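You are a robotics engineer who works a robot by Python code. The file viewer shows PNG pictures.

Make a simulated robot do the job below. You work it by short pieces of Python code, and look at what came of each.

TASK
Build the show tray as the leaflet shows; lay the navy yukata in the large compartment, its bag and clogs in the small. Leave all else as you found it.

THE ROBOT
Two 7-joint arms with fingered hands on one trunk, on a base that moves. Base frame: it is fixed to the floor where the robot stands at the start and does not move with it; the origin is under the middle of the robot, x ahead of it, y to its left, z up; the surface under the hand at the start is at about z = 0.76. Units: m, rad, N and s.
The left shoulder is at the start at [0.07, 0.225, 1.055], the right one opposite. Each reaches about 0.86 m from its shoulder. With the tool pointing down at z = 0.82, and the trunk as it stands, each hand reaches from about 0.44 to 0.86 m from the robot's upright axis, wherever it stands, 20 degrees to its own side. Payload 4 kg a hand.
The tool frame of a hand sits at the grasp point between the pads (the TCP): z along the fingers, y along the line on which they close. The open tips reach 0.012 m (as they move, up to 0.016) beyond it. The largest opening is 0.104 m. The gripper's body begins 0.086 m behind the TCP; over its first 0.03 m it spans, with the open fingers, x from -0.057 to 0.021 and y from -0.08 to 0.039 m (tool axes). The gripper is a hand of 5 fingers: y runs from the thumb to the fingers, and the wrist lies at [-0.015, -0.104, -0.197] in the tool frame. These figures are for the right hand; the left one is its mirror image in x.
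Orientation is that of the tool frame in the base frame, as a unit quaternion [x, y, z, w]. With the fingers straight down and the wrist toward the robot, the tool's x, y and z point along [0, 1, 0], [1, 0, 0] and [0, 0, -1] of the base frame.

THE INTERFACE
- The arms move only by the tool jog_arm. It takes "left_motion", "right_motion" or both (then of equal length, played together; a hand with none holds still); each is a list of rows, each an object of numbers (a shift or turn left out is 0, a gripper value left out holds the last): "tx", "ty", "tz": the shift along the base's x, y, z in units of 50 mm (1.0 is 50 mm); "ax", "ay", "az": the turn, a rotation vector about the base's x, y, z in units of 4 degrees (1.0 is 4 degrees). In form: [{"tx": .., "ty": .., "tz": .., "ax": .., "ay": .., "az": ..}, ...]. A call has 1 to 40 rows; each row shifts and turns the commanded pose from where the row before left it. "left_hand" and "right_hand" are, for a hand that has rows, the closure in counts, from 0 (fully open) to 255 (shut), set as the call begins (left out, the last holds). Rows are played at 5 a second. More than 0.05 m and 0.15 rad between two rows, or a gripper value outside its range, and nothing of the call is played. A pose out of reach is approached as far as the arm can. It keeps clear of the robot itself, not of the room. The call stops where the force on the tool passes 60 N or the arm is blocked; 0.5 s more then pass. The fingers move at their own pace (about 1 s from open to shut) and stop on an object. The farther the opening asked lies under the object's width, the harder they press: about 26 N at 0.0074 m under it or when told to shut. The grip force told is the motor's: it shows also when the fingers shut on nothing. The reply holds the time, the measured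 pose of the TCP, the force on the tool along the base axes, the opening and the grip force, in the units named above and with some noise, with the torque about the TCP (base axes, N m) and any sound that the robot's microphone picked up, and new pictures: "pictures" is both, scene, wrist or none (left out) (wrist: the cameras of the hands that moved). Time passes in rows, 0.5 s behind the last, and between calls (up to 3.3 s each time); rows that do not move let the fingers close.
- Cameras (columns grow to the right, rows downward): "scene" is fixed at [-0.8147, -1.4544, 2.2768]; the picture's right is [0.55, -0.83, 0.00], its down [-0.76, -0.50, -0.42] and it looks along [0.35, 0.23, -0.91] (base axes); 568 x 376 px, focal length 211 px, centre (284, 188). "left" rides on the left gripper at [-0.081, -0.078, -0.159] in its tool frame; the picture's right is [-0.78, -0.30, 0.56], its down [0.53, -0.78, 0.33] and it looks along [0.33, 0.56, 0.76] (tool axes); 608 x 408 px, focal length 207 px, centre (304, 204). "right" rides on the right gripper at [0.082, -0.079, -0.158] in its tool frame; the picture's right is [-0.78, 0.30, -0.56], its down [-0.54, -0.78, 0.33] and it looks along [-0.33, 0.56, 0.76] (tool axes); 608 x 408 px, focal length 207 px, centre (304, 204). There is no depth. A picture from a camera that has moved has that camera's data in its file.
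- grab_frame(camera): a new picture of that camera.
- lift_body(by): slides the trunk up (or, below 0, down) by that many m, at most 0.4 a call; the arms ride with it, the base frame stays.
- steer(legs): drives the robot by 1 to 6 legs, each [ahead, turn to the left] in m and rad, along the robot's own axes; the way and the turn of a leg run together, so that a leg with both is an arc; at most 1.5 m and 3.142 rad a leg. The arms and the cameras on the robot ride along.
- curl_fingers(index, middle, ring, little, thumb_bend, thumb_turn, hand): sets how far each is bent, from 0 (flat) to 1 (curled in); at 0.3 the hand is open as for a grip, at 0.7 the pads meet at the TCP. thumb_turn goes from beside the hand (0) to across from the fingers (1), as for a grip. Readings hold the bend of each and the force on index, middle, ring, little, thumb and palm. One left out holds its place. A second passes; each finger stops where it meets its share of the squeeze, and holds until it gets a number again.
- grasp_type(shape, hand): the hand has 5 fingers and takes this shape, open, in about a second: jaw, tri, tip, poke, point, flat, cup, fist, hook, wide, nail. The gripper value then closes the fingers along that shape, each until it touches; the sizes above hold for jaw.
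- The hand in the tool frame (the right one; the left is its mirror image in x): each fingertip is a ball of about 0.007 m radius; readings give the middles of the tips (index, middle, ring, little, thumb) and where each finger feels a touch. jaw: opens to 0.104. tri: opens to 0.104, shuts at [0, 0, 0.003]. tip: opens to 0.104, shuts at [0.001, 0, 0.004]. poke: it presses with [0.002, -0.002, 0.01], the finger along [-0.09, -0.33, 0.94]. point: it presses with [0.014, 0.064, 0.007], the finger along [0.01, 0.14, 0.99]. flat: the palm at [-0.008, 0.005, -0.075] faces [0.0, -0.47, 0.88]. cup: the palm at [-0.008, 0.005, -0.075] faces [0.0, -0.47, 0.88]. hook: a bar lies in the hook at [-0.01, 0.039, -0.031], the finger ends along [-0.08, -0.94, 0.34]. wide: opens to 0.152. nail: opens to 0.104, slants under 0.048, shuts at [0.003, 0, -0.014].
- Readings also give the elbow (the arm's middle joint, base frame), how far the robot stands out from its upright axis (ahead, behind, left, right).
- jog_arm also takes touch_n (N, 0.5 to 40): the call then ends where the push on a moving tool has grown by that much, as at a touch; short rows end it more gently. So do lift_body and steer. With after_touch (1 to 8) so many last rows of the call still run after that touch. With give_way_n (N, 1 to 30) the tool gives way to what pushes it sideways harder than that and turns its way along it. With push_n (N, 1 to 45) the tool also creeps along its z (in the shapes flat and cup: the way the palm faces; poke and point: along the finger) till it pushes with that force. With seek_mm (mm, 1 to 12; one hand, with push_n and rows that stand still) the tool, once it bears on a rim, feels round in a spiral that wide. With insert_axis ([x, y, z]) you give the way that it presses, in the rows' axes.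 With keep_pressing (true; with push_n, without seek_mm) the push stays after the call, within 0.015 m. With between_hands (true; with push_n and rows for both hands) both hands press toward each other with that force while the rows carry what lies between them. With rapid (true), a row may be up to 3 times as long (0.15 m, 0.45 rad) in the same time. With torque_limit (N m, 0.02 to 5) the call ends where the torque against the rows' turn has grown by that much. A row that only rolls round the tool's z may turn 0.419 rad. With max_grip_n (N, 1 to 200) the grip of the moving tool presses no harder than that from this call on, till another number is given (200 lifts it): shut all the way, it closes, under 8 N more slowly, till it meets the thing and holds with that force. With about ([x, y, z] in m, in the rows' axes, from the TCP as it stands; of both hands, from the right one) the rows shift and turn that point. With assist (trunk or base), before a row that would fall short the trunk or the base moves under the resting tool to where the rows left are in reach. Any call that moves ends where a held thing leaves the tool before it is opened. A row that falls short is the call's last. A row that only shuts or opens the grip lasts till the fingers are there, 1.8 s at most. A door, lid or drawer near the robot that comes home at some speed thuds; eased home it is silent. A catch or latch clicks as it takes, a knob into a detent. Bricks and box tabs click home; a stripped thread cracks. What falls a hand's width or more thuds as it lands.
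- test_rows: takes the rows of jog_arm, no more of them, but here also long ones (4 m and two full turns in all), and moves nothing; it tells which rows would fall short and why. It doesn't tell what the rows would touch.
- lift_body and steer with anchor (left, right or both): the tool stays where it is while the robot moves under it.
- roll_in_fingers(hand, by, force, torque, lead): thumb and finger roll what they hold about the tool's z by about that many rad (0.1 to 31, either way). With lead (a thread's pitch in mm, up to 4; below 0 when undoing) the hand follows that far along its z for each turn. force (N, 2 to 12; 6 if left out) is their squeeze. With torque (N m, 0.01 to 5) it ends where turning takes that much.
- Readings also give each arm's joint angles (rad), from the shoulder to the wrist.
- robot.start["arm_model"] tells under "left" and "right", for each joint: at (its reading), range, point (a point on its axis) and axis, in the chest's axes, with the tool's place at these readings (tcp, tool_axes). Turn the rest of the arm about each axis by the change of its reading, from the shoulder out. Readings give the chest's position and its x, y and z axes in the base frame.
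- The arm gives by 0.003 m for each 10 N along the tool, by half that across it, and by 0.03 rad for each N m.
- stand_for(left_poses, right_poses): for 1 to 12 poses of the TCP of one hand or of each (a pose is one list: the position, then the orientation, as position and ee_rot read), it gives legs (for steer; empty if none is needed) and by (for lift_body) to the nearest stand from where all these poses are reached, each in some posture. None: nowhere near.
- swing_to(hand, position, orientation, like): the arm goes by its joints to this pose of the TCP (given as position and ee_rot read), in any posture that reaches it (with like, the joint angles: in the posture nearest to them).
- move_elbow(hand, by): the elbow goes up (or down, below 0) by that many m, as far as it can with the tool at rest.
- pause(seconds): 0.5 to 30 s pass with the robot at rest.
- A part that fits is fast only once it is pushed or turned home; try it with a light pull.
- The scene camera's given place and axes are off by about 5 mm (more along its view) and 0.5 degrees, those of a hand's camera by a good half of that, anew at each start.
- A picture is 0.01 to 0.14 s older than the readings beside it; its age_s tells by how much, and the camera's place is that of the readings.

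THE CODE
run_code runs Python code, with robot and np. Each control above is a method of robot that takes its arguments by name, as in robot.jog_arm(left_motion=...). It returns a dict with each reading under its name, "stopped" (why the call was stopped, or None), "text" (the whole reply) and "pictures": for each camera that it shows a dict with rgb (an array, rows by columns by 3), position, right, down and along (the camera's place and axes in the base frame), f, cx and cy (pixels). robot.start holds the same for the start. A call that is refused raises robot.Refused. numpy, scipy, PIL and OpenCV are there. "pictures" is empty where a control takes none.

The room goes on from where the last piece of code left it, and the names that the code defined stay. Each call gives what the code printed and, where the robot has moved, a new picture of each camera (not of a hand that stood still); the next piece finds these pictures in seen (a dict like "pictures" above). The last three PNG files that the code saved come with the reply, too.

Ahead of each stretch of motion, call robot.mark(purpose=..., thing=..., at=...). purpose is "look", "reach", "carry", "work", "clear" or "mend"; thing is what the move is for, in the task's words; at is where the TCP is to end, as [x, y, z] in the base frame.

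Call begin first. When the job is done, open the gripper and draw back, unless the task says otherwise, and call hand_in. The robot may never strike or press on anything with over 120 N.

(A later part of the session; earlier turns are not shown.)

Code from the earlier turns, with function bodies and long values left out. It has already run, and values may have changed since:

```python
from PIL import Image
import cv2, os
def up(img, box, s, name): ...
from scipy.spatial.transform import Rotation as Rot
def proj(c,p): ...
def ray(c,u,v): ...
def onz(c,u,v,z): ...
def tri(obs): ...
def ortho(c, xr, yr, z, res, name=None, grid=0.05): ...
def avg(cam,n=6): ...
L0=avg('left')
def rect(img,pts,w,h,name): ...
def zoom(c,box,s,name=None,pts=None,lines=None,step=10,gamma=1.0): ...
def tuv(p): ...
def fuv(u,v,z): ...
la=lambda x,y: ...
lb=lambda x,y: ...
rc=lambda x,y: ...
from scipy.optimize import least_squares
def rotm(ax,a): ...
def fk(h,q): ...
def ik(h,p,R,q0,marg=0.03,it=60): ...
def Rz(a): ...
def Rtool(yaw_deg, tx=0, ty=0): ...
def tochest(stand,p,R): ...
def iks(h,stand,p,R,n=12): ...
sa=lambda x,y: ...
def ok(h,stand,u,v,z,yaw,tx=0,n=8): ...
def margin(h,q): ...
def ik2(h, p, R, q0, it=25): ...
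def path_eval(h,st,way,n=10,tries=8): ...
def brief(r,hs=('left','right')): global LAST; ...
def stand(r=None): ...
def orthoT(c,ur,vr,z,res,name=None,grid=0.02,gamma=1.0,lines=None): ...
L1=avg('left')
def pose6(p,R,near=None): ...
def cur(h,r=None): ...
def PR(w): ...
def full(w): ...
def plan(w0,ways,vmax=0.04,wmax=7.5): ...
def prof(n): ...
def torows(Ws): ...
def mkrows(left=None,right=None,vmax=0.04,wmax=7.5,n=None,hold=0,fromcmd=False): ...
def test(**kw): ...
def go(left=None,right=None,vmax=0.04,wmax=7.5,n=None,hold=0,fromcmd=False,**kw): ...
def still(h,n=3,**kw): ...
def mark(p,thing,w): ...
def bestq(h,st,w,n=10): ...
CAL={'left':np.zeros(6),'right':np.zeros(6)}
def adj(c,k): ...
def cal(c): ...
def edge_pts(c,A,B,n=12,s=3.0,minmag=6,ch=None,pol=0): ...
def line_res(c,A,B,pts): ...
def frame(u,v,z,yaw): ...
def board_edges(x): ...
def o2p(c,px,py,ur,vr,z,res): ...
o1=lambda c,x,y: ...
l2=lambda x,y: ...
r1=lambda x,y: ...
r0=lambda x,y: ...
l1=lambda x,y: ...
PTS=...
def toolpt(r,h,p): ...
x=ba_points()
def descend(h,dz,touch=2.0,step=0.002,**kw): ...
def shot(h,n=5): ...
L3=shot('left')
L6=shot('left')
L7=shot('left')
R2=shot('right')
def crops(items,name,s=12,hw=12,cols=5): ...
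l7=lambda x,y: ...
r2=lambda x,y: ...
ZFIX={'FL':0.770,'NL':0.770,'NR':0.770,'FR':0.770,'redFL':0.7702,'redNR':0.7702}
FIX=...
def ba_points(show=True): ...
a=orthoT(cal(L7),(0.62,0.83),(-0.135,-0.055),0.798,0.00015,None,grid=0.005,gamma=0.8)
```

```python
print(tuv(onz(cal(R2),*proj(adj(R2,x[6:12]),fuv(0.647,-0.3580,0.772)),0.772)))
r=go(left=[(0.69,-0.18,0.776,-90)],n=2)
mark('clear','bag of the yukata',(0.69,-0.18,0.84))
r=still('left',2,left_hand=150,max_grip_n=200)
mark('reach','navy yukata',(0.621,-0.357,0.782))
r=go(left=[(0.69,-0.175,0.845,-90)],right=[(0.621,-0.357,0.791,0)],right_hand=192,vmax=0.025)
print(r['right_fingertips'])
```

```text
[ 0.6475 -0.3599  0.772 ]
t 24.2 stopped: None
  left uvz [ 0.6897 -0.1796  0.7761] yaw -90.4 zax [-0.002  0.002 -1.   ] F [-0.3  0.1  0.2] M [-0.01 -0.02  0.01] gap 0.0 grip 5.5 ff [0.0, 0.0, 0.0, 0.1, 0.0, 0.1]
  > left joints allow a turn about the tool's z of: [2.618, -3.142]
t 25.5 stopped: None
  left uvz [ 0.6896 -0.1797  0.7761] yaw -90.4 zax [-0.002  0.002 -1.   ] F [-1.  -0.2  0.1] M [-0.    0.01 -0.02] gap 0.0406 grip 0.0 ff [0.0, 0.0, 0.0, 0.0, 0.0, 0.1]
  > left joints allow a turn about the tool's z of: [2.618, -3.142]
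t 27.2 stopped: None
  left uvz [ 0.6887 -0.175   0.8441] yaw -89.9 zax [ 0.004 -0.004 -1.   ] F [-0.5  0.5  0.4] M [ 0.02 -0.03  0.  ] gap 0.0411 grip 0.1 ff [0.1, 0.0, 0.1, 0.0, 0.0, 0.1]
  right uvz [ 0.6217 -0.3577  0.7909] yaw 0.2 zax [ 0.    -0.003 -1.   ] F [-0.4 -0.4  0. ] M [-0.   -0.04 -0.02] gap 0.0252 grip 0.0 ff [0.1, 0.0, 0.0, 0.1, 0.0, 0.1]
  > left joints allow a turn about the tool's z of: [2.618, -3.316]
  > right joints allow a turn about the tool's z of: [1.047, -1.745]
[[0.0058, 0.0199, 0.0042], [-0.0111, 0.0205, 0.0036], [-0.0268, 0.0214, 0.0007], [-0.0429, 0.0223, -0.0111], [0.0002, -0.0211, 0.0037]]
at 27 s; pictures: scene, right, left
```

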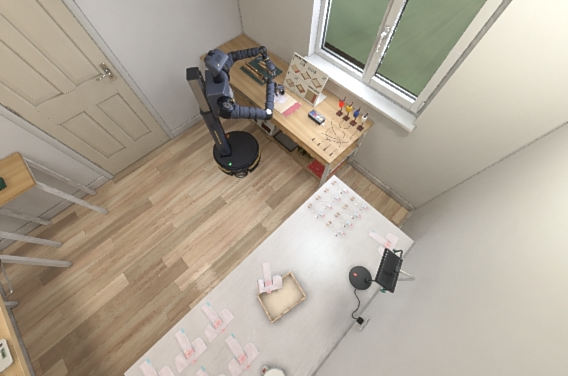

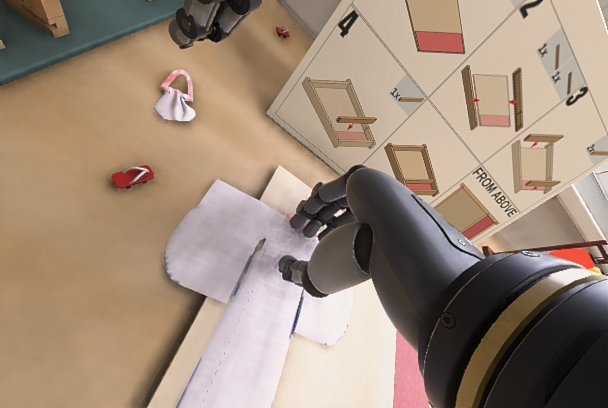

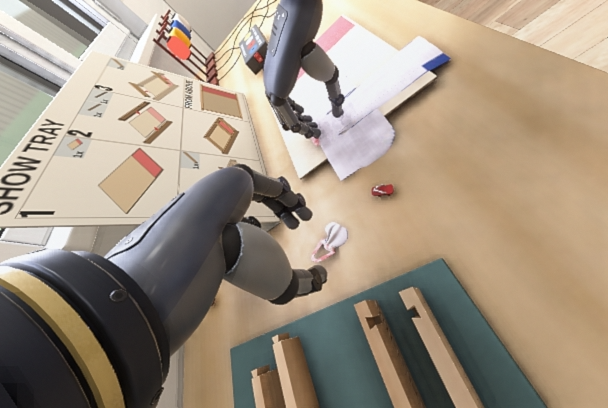

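```python
L8=shot('left');R3=shot('right')
r=descend('right',0.014,touch=2.0)
r=still('right',5,right_hand=255,push_n=3,max_grip_n=15)
print(r['right_fingertips'])
R4=shot('right');L9=shot('left')
zoom(R4,(150,160,370,408),4,'a.png',gamma=1.3);zoom(L9,(260,30,460,200),5,'b.png',gamma=1.3)
```

```text
t 28.9 stopped: stopped in row 6 (right hand): the force on the tool changed by as much as was asked; the commanded pose now lies on the row's line, as far along as the tool got
  right uvz [ 0.6224 -0.3572  0.7845] yaw 0.2 zax [ 0.    -0.003 -1.   ] F [ 0.4 -0.2  0.7] M [-0.01  0.01 -0.02] gap 0.0255 grip 0.1 ff [0.0, 0.1, 0.1, 0.0, 0.0, 0.1]
  > right joints allow a turn about the tool's z of: [1.047, -1.745]
  > stopped in row 6 (right hand): the force on the tool changed by as much as was asked; the commanded pose now lies on the row's line, as far along as the tool got
t 30.7 stopped: None
  right uvz [ 0.6219 -0.3568  0.7854] yaw 0.0 zax [ 0.003 -0.003 -1.   ] F [0.2 0.8 4.8] M [-0.01 -0.01  0.02] gap 0.0 grip 15.3 ff [0.1, 0.0, 0.0, 0.0, 0.1, 0.0]
  > right joints allow a turn about the tool's z of: [1.047, -1.745]
[[0.0062, 0.0043, 0.0044], [-0.0106, 0.0013, 0.0049], [-0.0267, -0.0001, 0.0013], [-0.0435, 0.0016, -0.0124], [-0.0004, -0.0078, 0.0036]]
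at 31 s; pictures: scene, right, a.png, b.png
```

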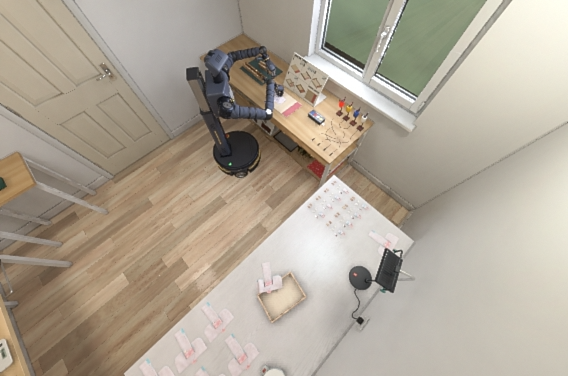

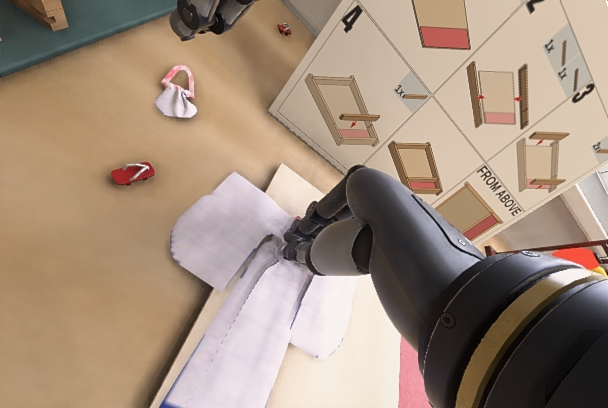

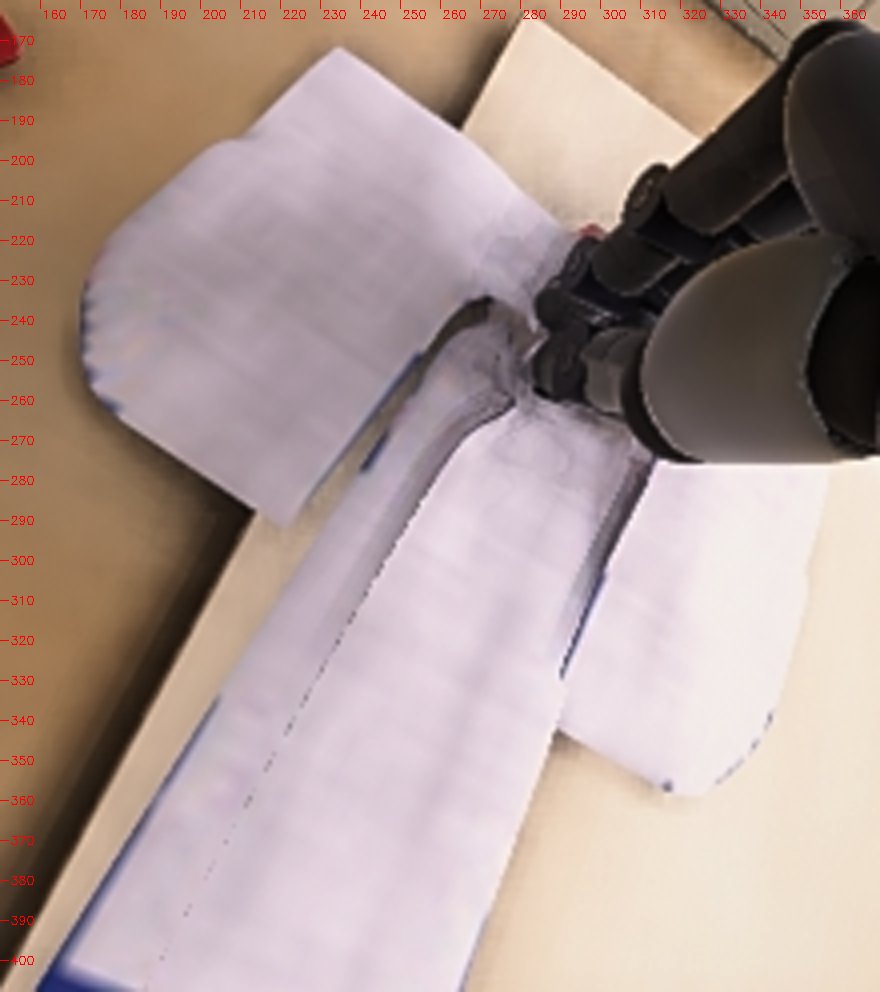

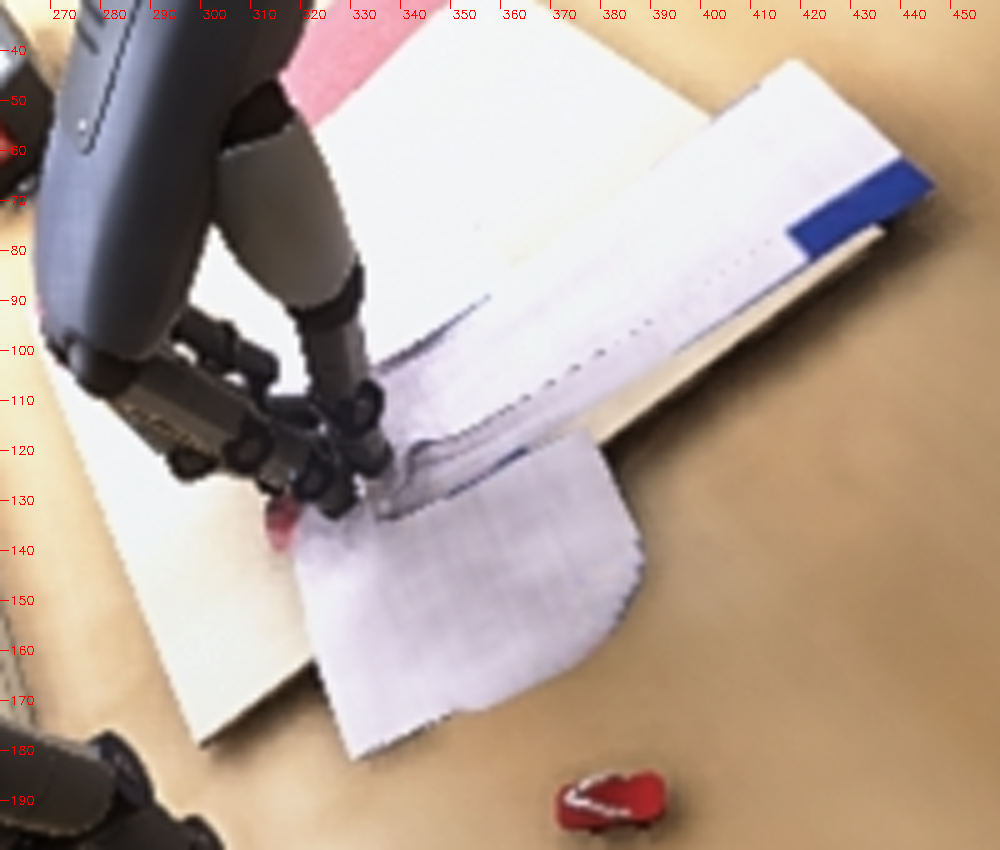

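```python
mark('carry','navy yukata',(0.52,-0.69,0.775))
r=go(right=[(0.605,-0.362,0.85,0),(0.565,-0.42,0.95,15)],vmax=0.025)
R5=shot('right');L10=shot('left')
zoom(R5,(150,150,400,408),4,'a.png',gamma=1.1);zoom(L10,(230,0,500,200),5,'b.png',gamma=1.1)
```

```text
t 33.0 stopped: None
  right uvz [ 0.5632 -0.4201  0.9491] yaw 15.0 zax [-0.002  0.008 -1.   ] F [-0.2 -0.2 -0.1] M [-0.03  0.01 -0.01] gap 0.0 grip 15.0 ff [0.0, 0.0, 0.0, 0.0, 0.0, 0.0]
  > right joints allow a turn about the tool's z of: [2.269, -1.92]
at 33 s; pictures: scene, right, a.png, b.png
```

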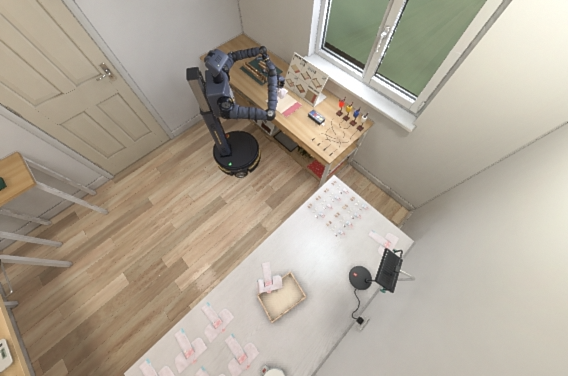

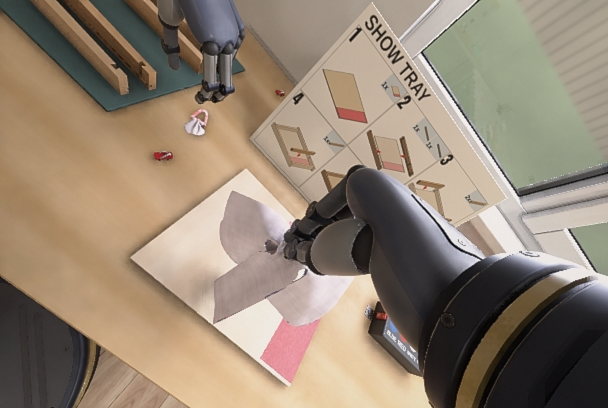

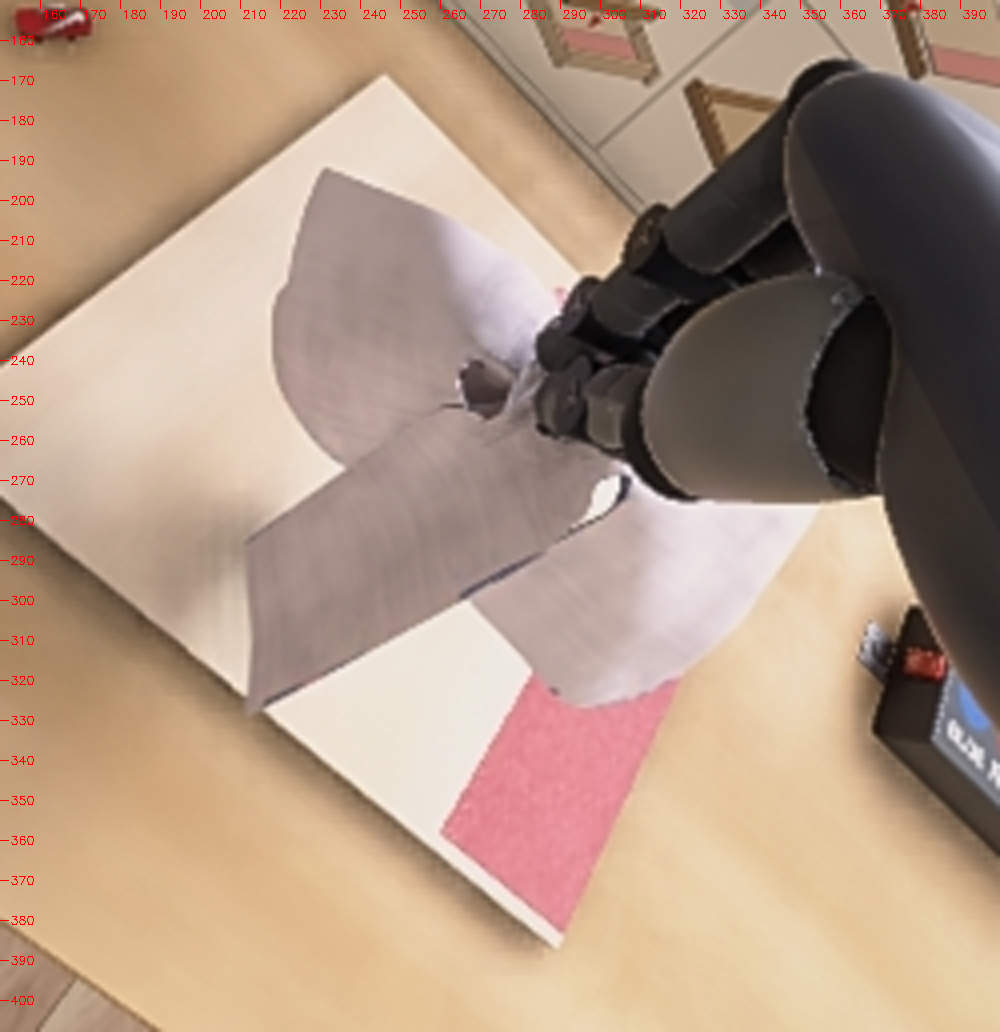

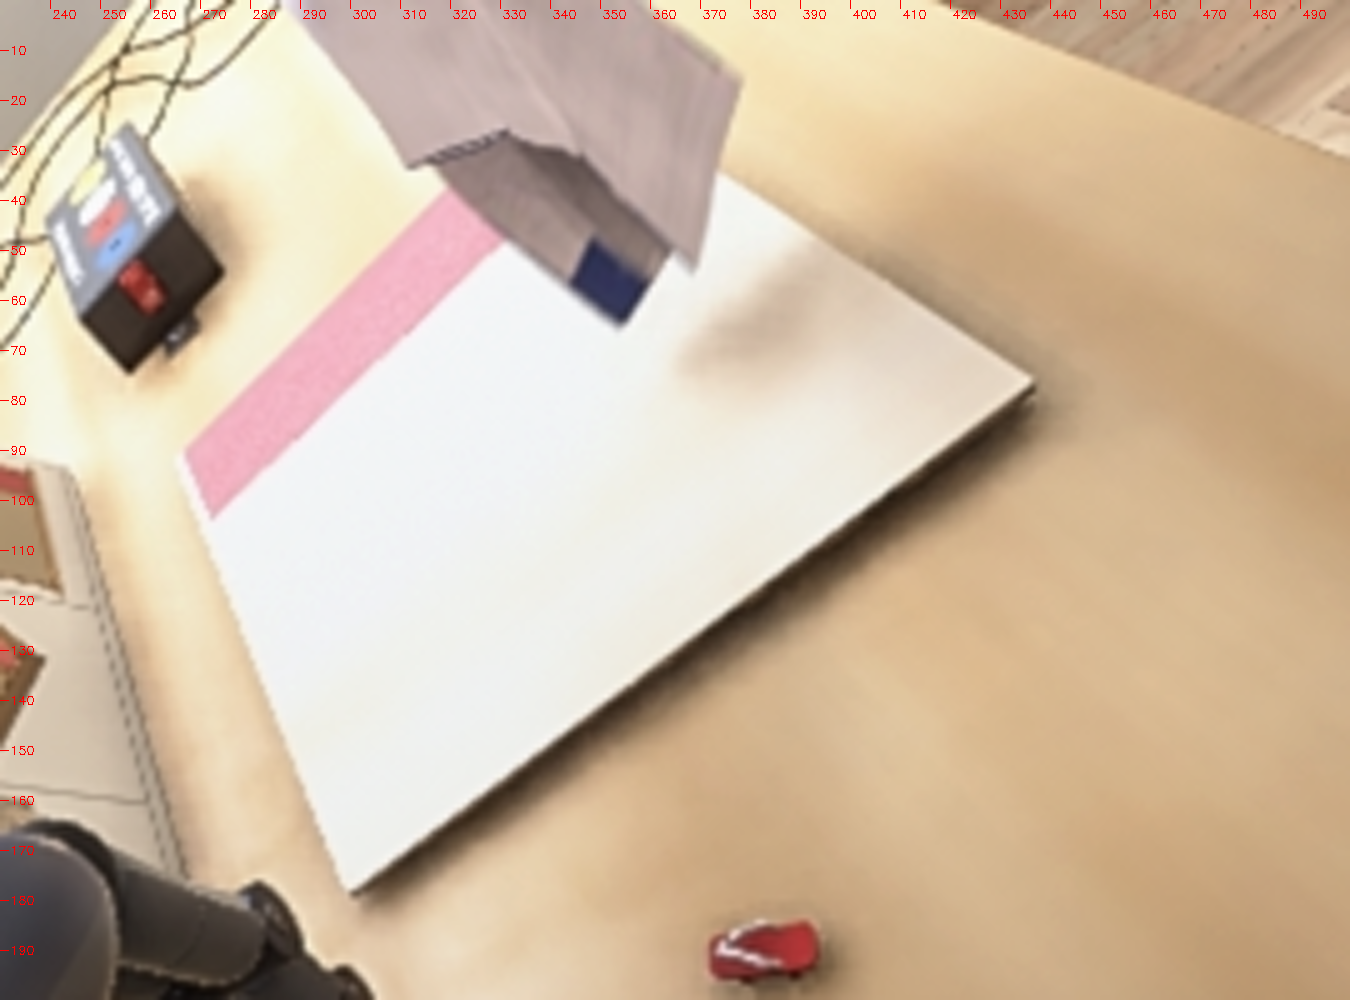

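```python
cR,cL=cal(R5),cal(L10)
for a,b in [((211.5,285),(368.6,54.5)),((212,328),(378,16)),((231,192),(311,33.5)),((211.5,285),(354,65))]:
    p,e=tri([(cR,*a),(cL,*b)]);print(tuv(p),e)
print(tuv(onz(cL,354,65,0.79)),tuv(onz(cL,354,65,0.81)))
wr=[(0.50,-0.66,0.955,5),(0.475,-0.76,0.925,0),(0.545,-0.76,0.85,0),(0.585,-0.76,0.779,0)]
test(right=wr)
print(proj(cL,fuv(0.45,-0.76,0.85)),proj(cL,fuv(0.5,-0.6,0.85)))
```

```text
[ 0.5168 -0.4111  0.7876] [array([ 0.8, -0.4]), array([ 0.8, -0.3])]
[ 0.4793 -0.444   0.8038] [array([ 0.1, -0.1]), array([ 0.1, -0. ])]
[ 0.5802 -0.3436  0.8948] [array([ 0.5, -0.2]), array([ 0.6, -0.1])]
[ 0.5284 -0.4155  0.7833] [array([ 8.8, -5.3]), array([ 8.2, -3.5])]
[ 0.5415 -0.4127  0.79  ] [ 0.5479 -0.3824  0.81  ]
16 rows: every row is in reach
right fingertips at the last pose, as now bent (base frame): [[0.423, -0.859, 0.774], [0.416, -0.876, 0.773], [0.412, -0.891, 0.777], [0.411, -0.907, 0.79], [0.411, -0.863, 0.774]]
[310.0138 -59.0738] [315.6588 -25.532 ]
at 34 s; pictures: scene
```

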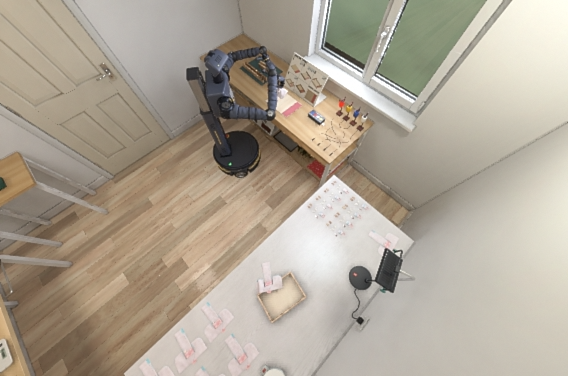

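```python
wr=[(0.51,-0.66,0.955,5),(0.488,-0.755,0.928,0),(0.545,-0.76,0.86,0),(0.572,-0.76,0.815,0)]
mark('carry','navy yukata',(0.585,-0.76,0.779))
r=go(right=wr,vmax=0.03)
R6=shot('right');zoom(R6,(130,130,400,408),4,'a.png',gamma=1.2)
```

```text
t 37.9 stopped: None
  right uvz [ 0.5732 -0.7607  0.8137] yaw -0.1 zax [-0.008 -0.006 -1.   ] F [0.3 0.6 0.3] M [-0.    0.02  0.  ] gap 0.0 grip 15.2 ff [0.0, 0.0, 0.1, 0.0, 0.1, 0.0]
  > right joints allow a turn about the tool's z of: [2.094, -0.698]
at 38 s; pictures: scene, right, a.png
```

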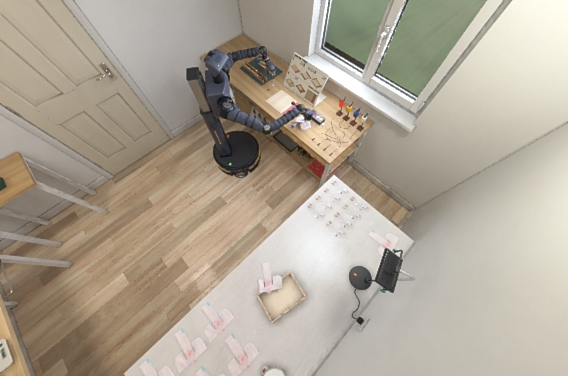

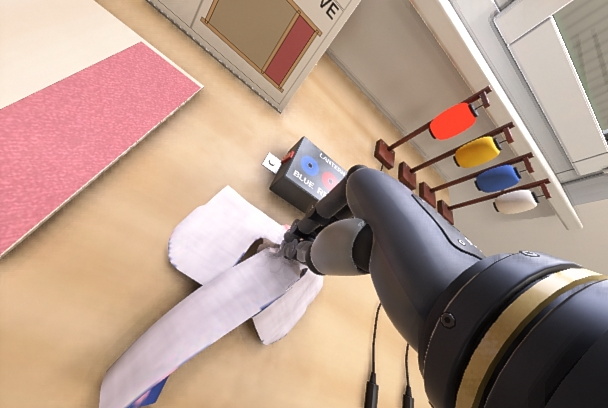

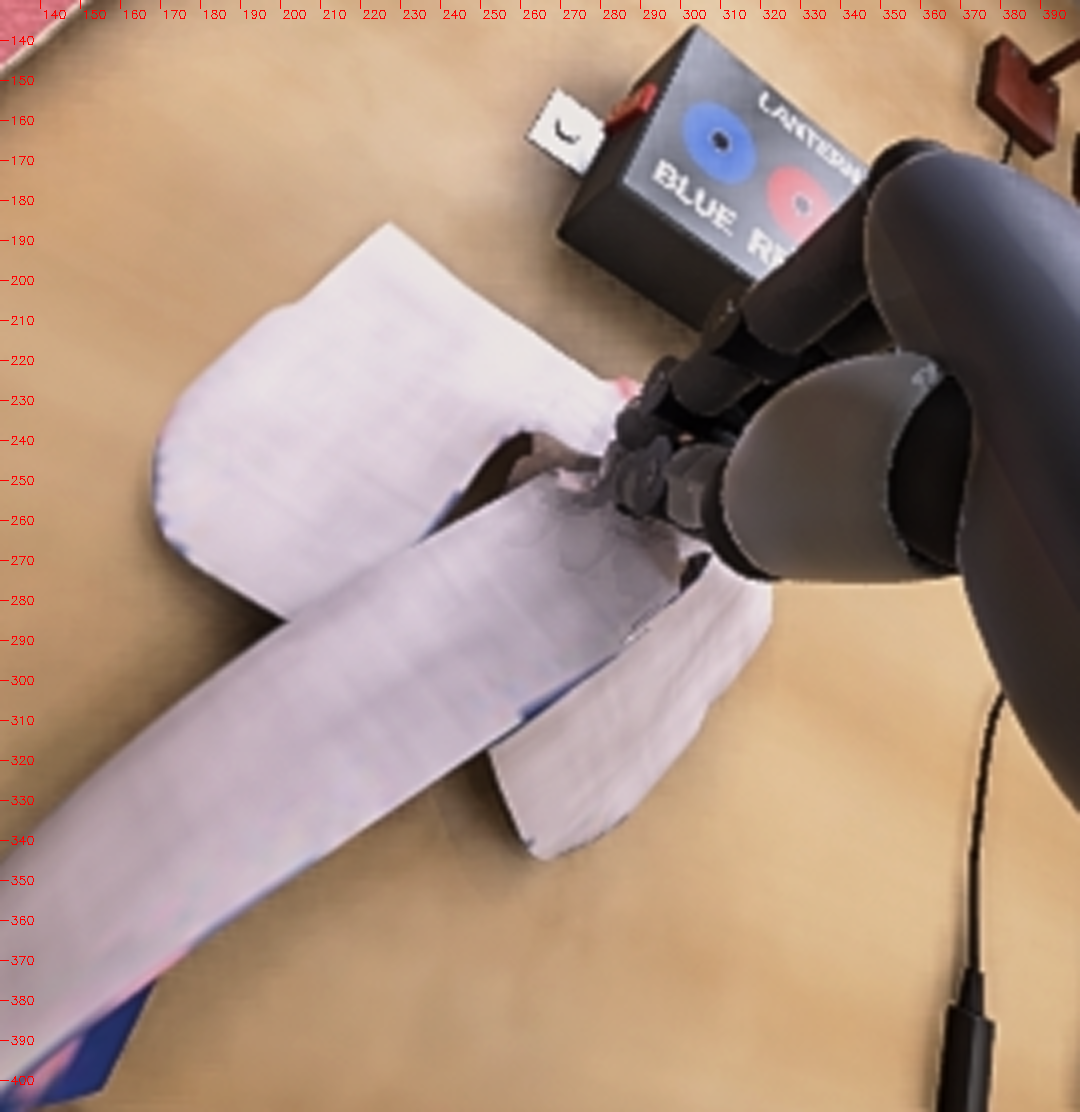

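```python
c=cal(R6)
for n,p in {'Rsleeve low inner':(265,344),'Rsleeve outer':(305,305),'Rsleeve top':(322,280),'L top':(227,186),'L low':(175,268),'hem L':(101,385),'hem R':(155,402)}.items(): print(n,tuv(onz(c,*p,0.762)),tuv(onz(c,*p,0.775)))
orthoT(c,(0.39,0.70),(-0.90,-0.62),0.762,0.0003,'a.png',grid=0.02,gamma=1.2)
S2=avg('scene');zoom(S2,(275,95,335,140),18,'b.png')
```

```text
Rsleeve low inner [ 0.4909 -0.789   0.762 ] [ 0.4913 -0.7823  0.775 ]
Rsleeve outer [ 0.5366 -0.8204  0.762 ] [ 0.5342 -0.8117  0.775 ]
Rsleeve top [ 0.5707 -0.8344  0.762 ] [ 0.5662 -0.8249  0.775 ]
L top [ 0.6111 -0.6828  0.762 ] [ 0.6041 -0.6826  0.775 ]
L low [ 0.5191 -0.6852  0.762 ] [ 0.5178 -0.6849  0.775 ]
hem L [ 0.4416 -0.6874  0.762 ] [ 0.4451 -0.687   0.775 ]
hem R [ 0.4389 -0.7231  0.762 ] [ 0.4425 -0.7204  0.775 ]
at 38 s; pictures: a.png, b.png
```

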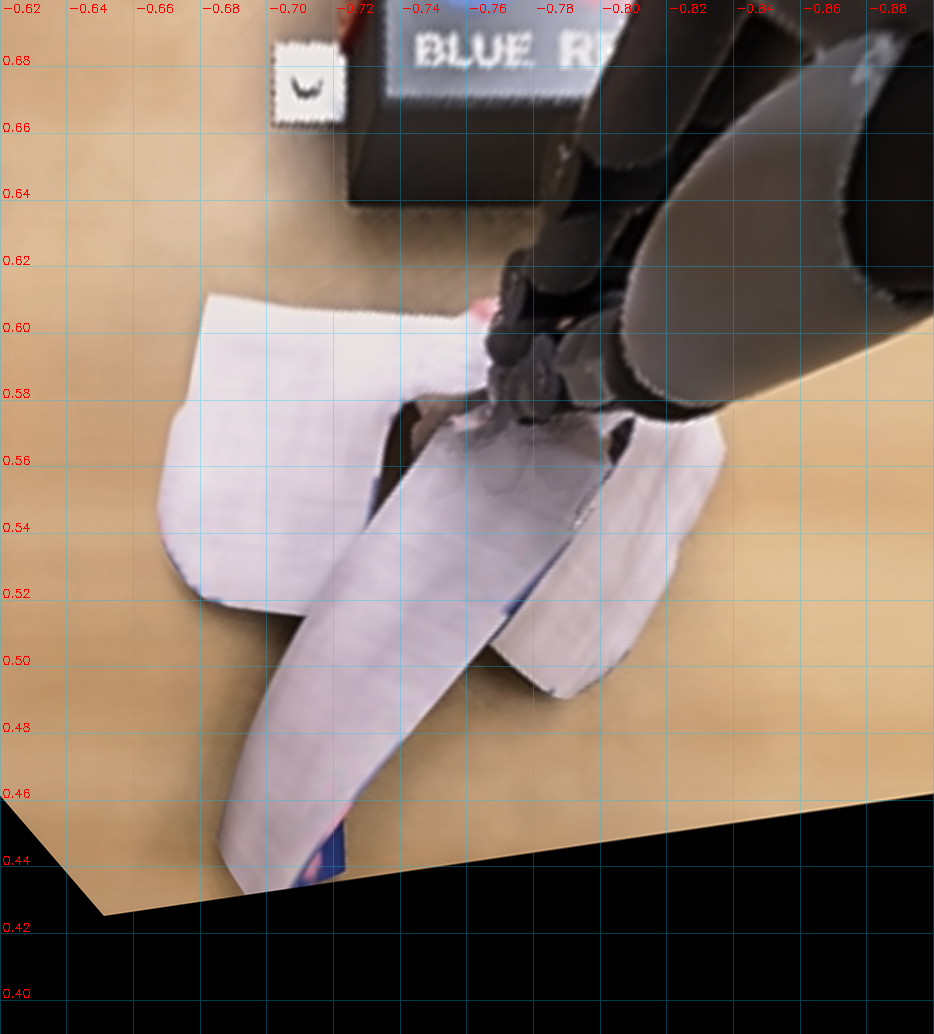

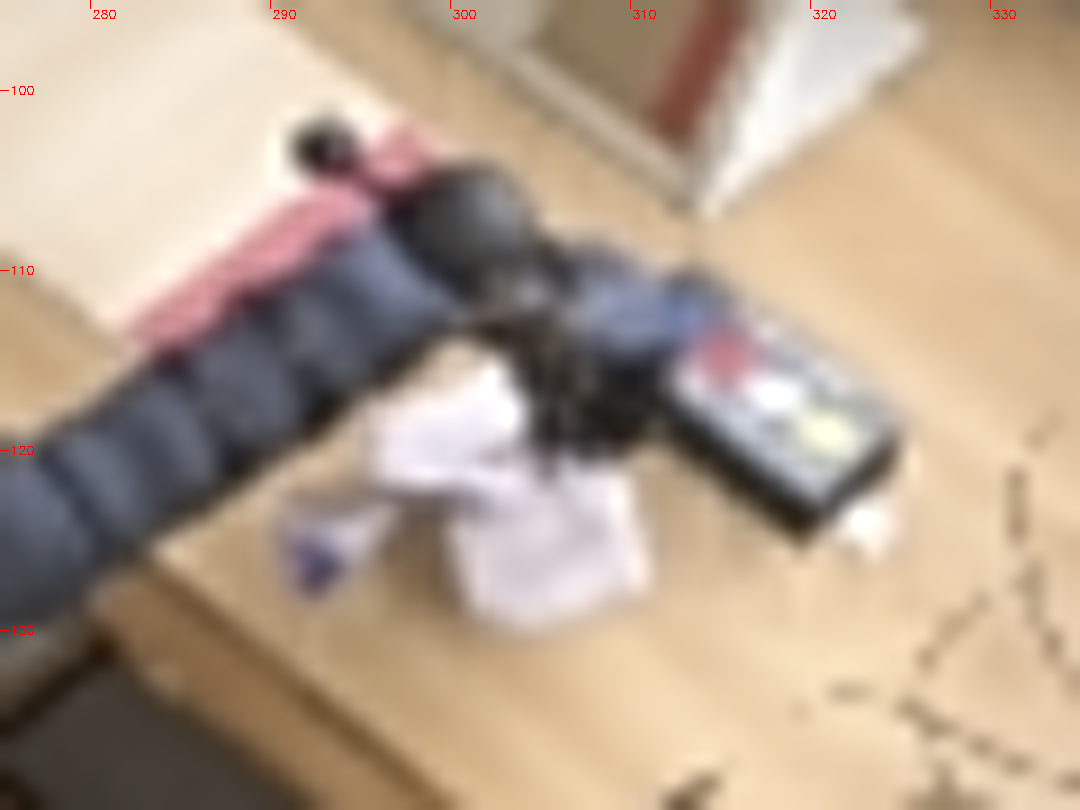

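```python
r=go(right=[(0.586,-0.745,0.795,-5),(0.59,-0.742,0.778,-7)],vmax=0.012)
R7=shot('right');orthoT(cal(R7),(0.39,0.70),(-0.90,-0.60),0.762,0.0003,'a.png',grid=0.02,gamma=1.2)
```

```text
t 39.9 stopped: None
  right uvz [ 0.5897 -0.742   0.7765] yaw -7.0 zax [ 0.001  0.001 -1.   ] F [-0.   1.2  1.1] M [ 0.01 -0.02  0.02] gap 0.0 grip 14.8 ff [0.0, 0.1, 0.0, 0.0, 0.0, 0.0]
  > right joints allow a turn about the tool's z of: [1.745, -0.698]
at 40 s; pictures: scene, right, a.png
```

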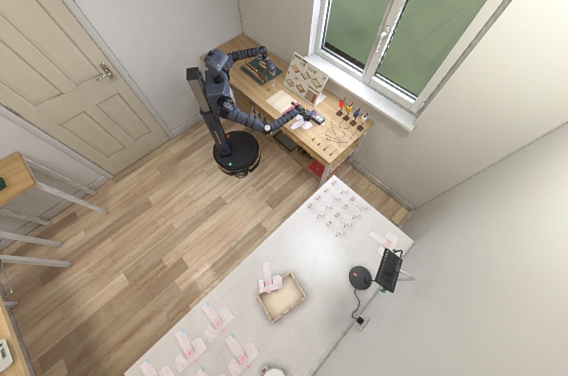

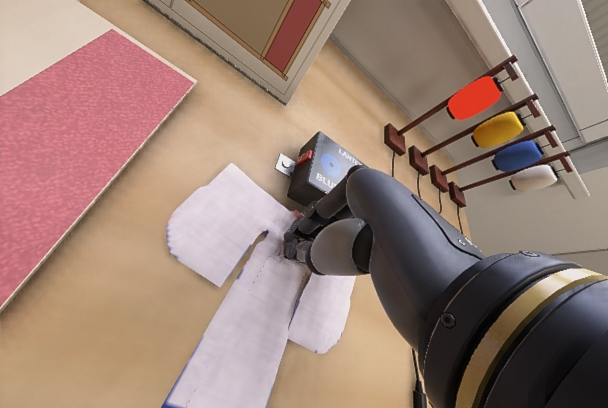

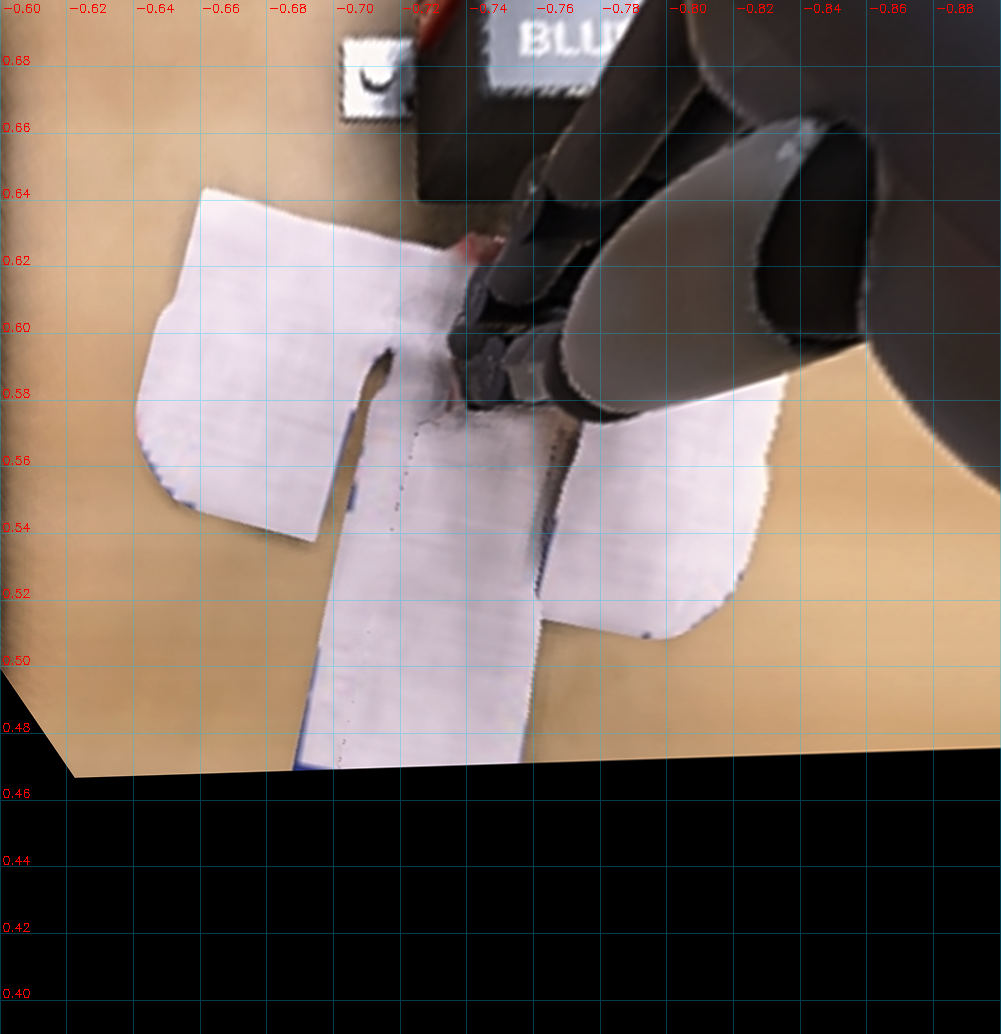

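```python
def orthoP(c,o,ex,ey,xr,yr,res,name=None,grid=0.01,gamma=1.0):
    xs=np.arange(xr[0],xr[1],res)+res/2; ys=np.arange(yr[0],yr[1],res)+res/2
    Y,X=np.meshgrid(ys,xs,indexing='ij')
    pts=o+X[...,None]*ex+Y[...,None]*ey
    uv=proj(c,pts).astype(np.float32)-0.5
    uv[((pts-c['position'])@c['along'])<=0.01]=-100
    im=cv2.remap(np.ascontiguousarray(c['rgb']),uv[...,0],uv[...,1],cv2.INTER_CUBIC)
    if gamma!=1: im=(255*(im/255.)**gamma).astype(np.uint8)
    if grid:
        ov=im.copy();gx=np.arange(np.ceil(xr[0]/grid)*grid,xr[1],grid);gy=np.arange(np.ceil(yr[0]/grid)*grid,yr[1],grid)
        for x in gx: r=int((x-xr[0])/res+1e-6); cv2.line(ov,(r,0),(r,im.shape[0]),(0,200,255),1)
        for y in gy: r=int((y-yr[0])/res+1e-6); cv2.line(ov,(0,r),(im.shape[1],r),(0,200,255),1)
        im=cv2.addWeighted(im,0.7,ov,0.3,0)
        for x in gx: r=int((x-xr[0])/res); cv2.putText(im,'%d'%round(x*1000),(r+2,12),0,0.4,(255,0,0),1)
        for y in gy: r=int((y-yr[0])/res); cv2.putText(im,'%d'%round(y*1000),(2,r-2),0,0.4,(255,0,0),1)
    if name: Image.fromarray(im).save(name)
    return im
Rr=Rot.from_quat(R3['quat']).as_matrix()
a=orthoP(cal(L8),R3['tcp'],Rr[:,1],Rr[:,2],(-0.08,0.08),(-0.12,0.02),0.0002,gamma=0.6)
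b=orthoP(cal(R3),R3['tcp'],Rr[:,1],Rr[:,2],(-0.08,0.08),(-0.12,0.02),0.0002,gamma=0.6)
Image.fromarray(np.hstack([a,b])).save('a.png')
orthoT(cal(L0),(0.60,0.92),(-0.15,0.25),0.801,0.0003,'b.png',grid=0.01)
orthoT(cal(L8),(0.60,0.86),(-0.15,-0.0),0.801,0.0002,'c.png',grid=0.01)
```

```text
at 40 s; pictures: a.png, b.png, c.png
```

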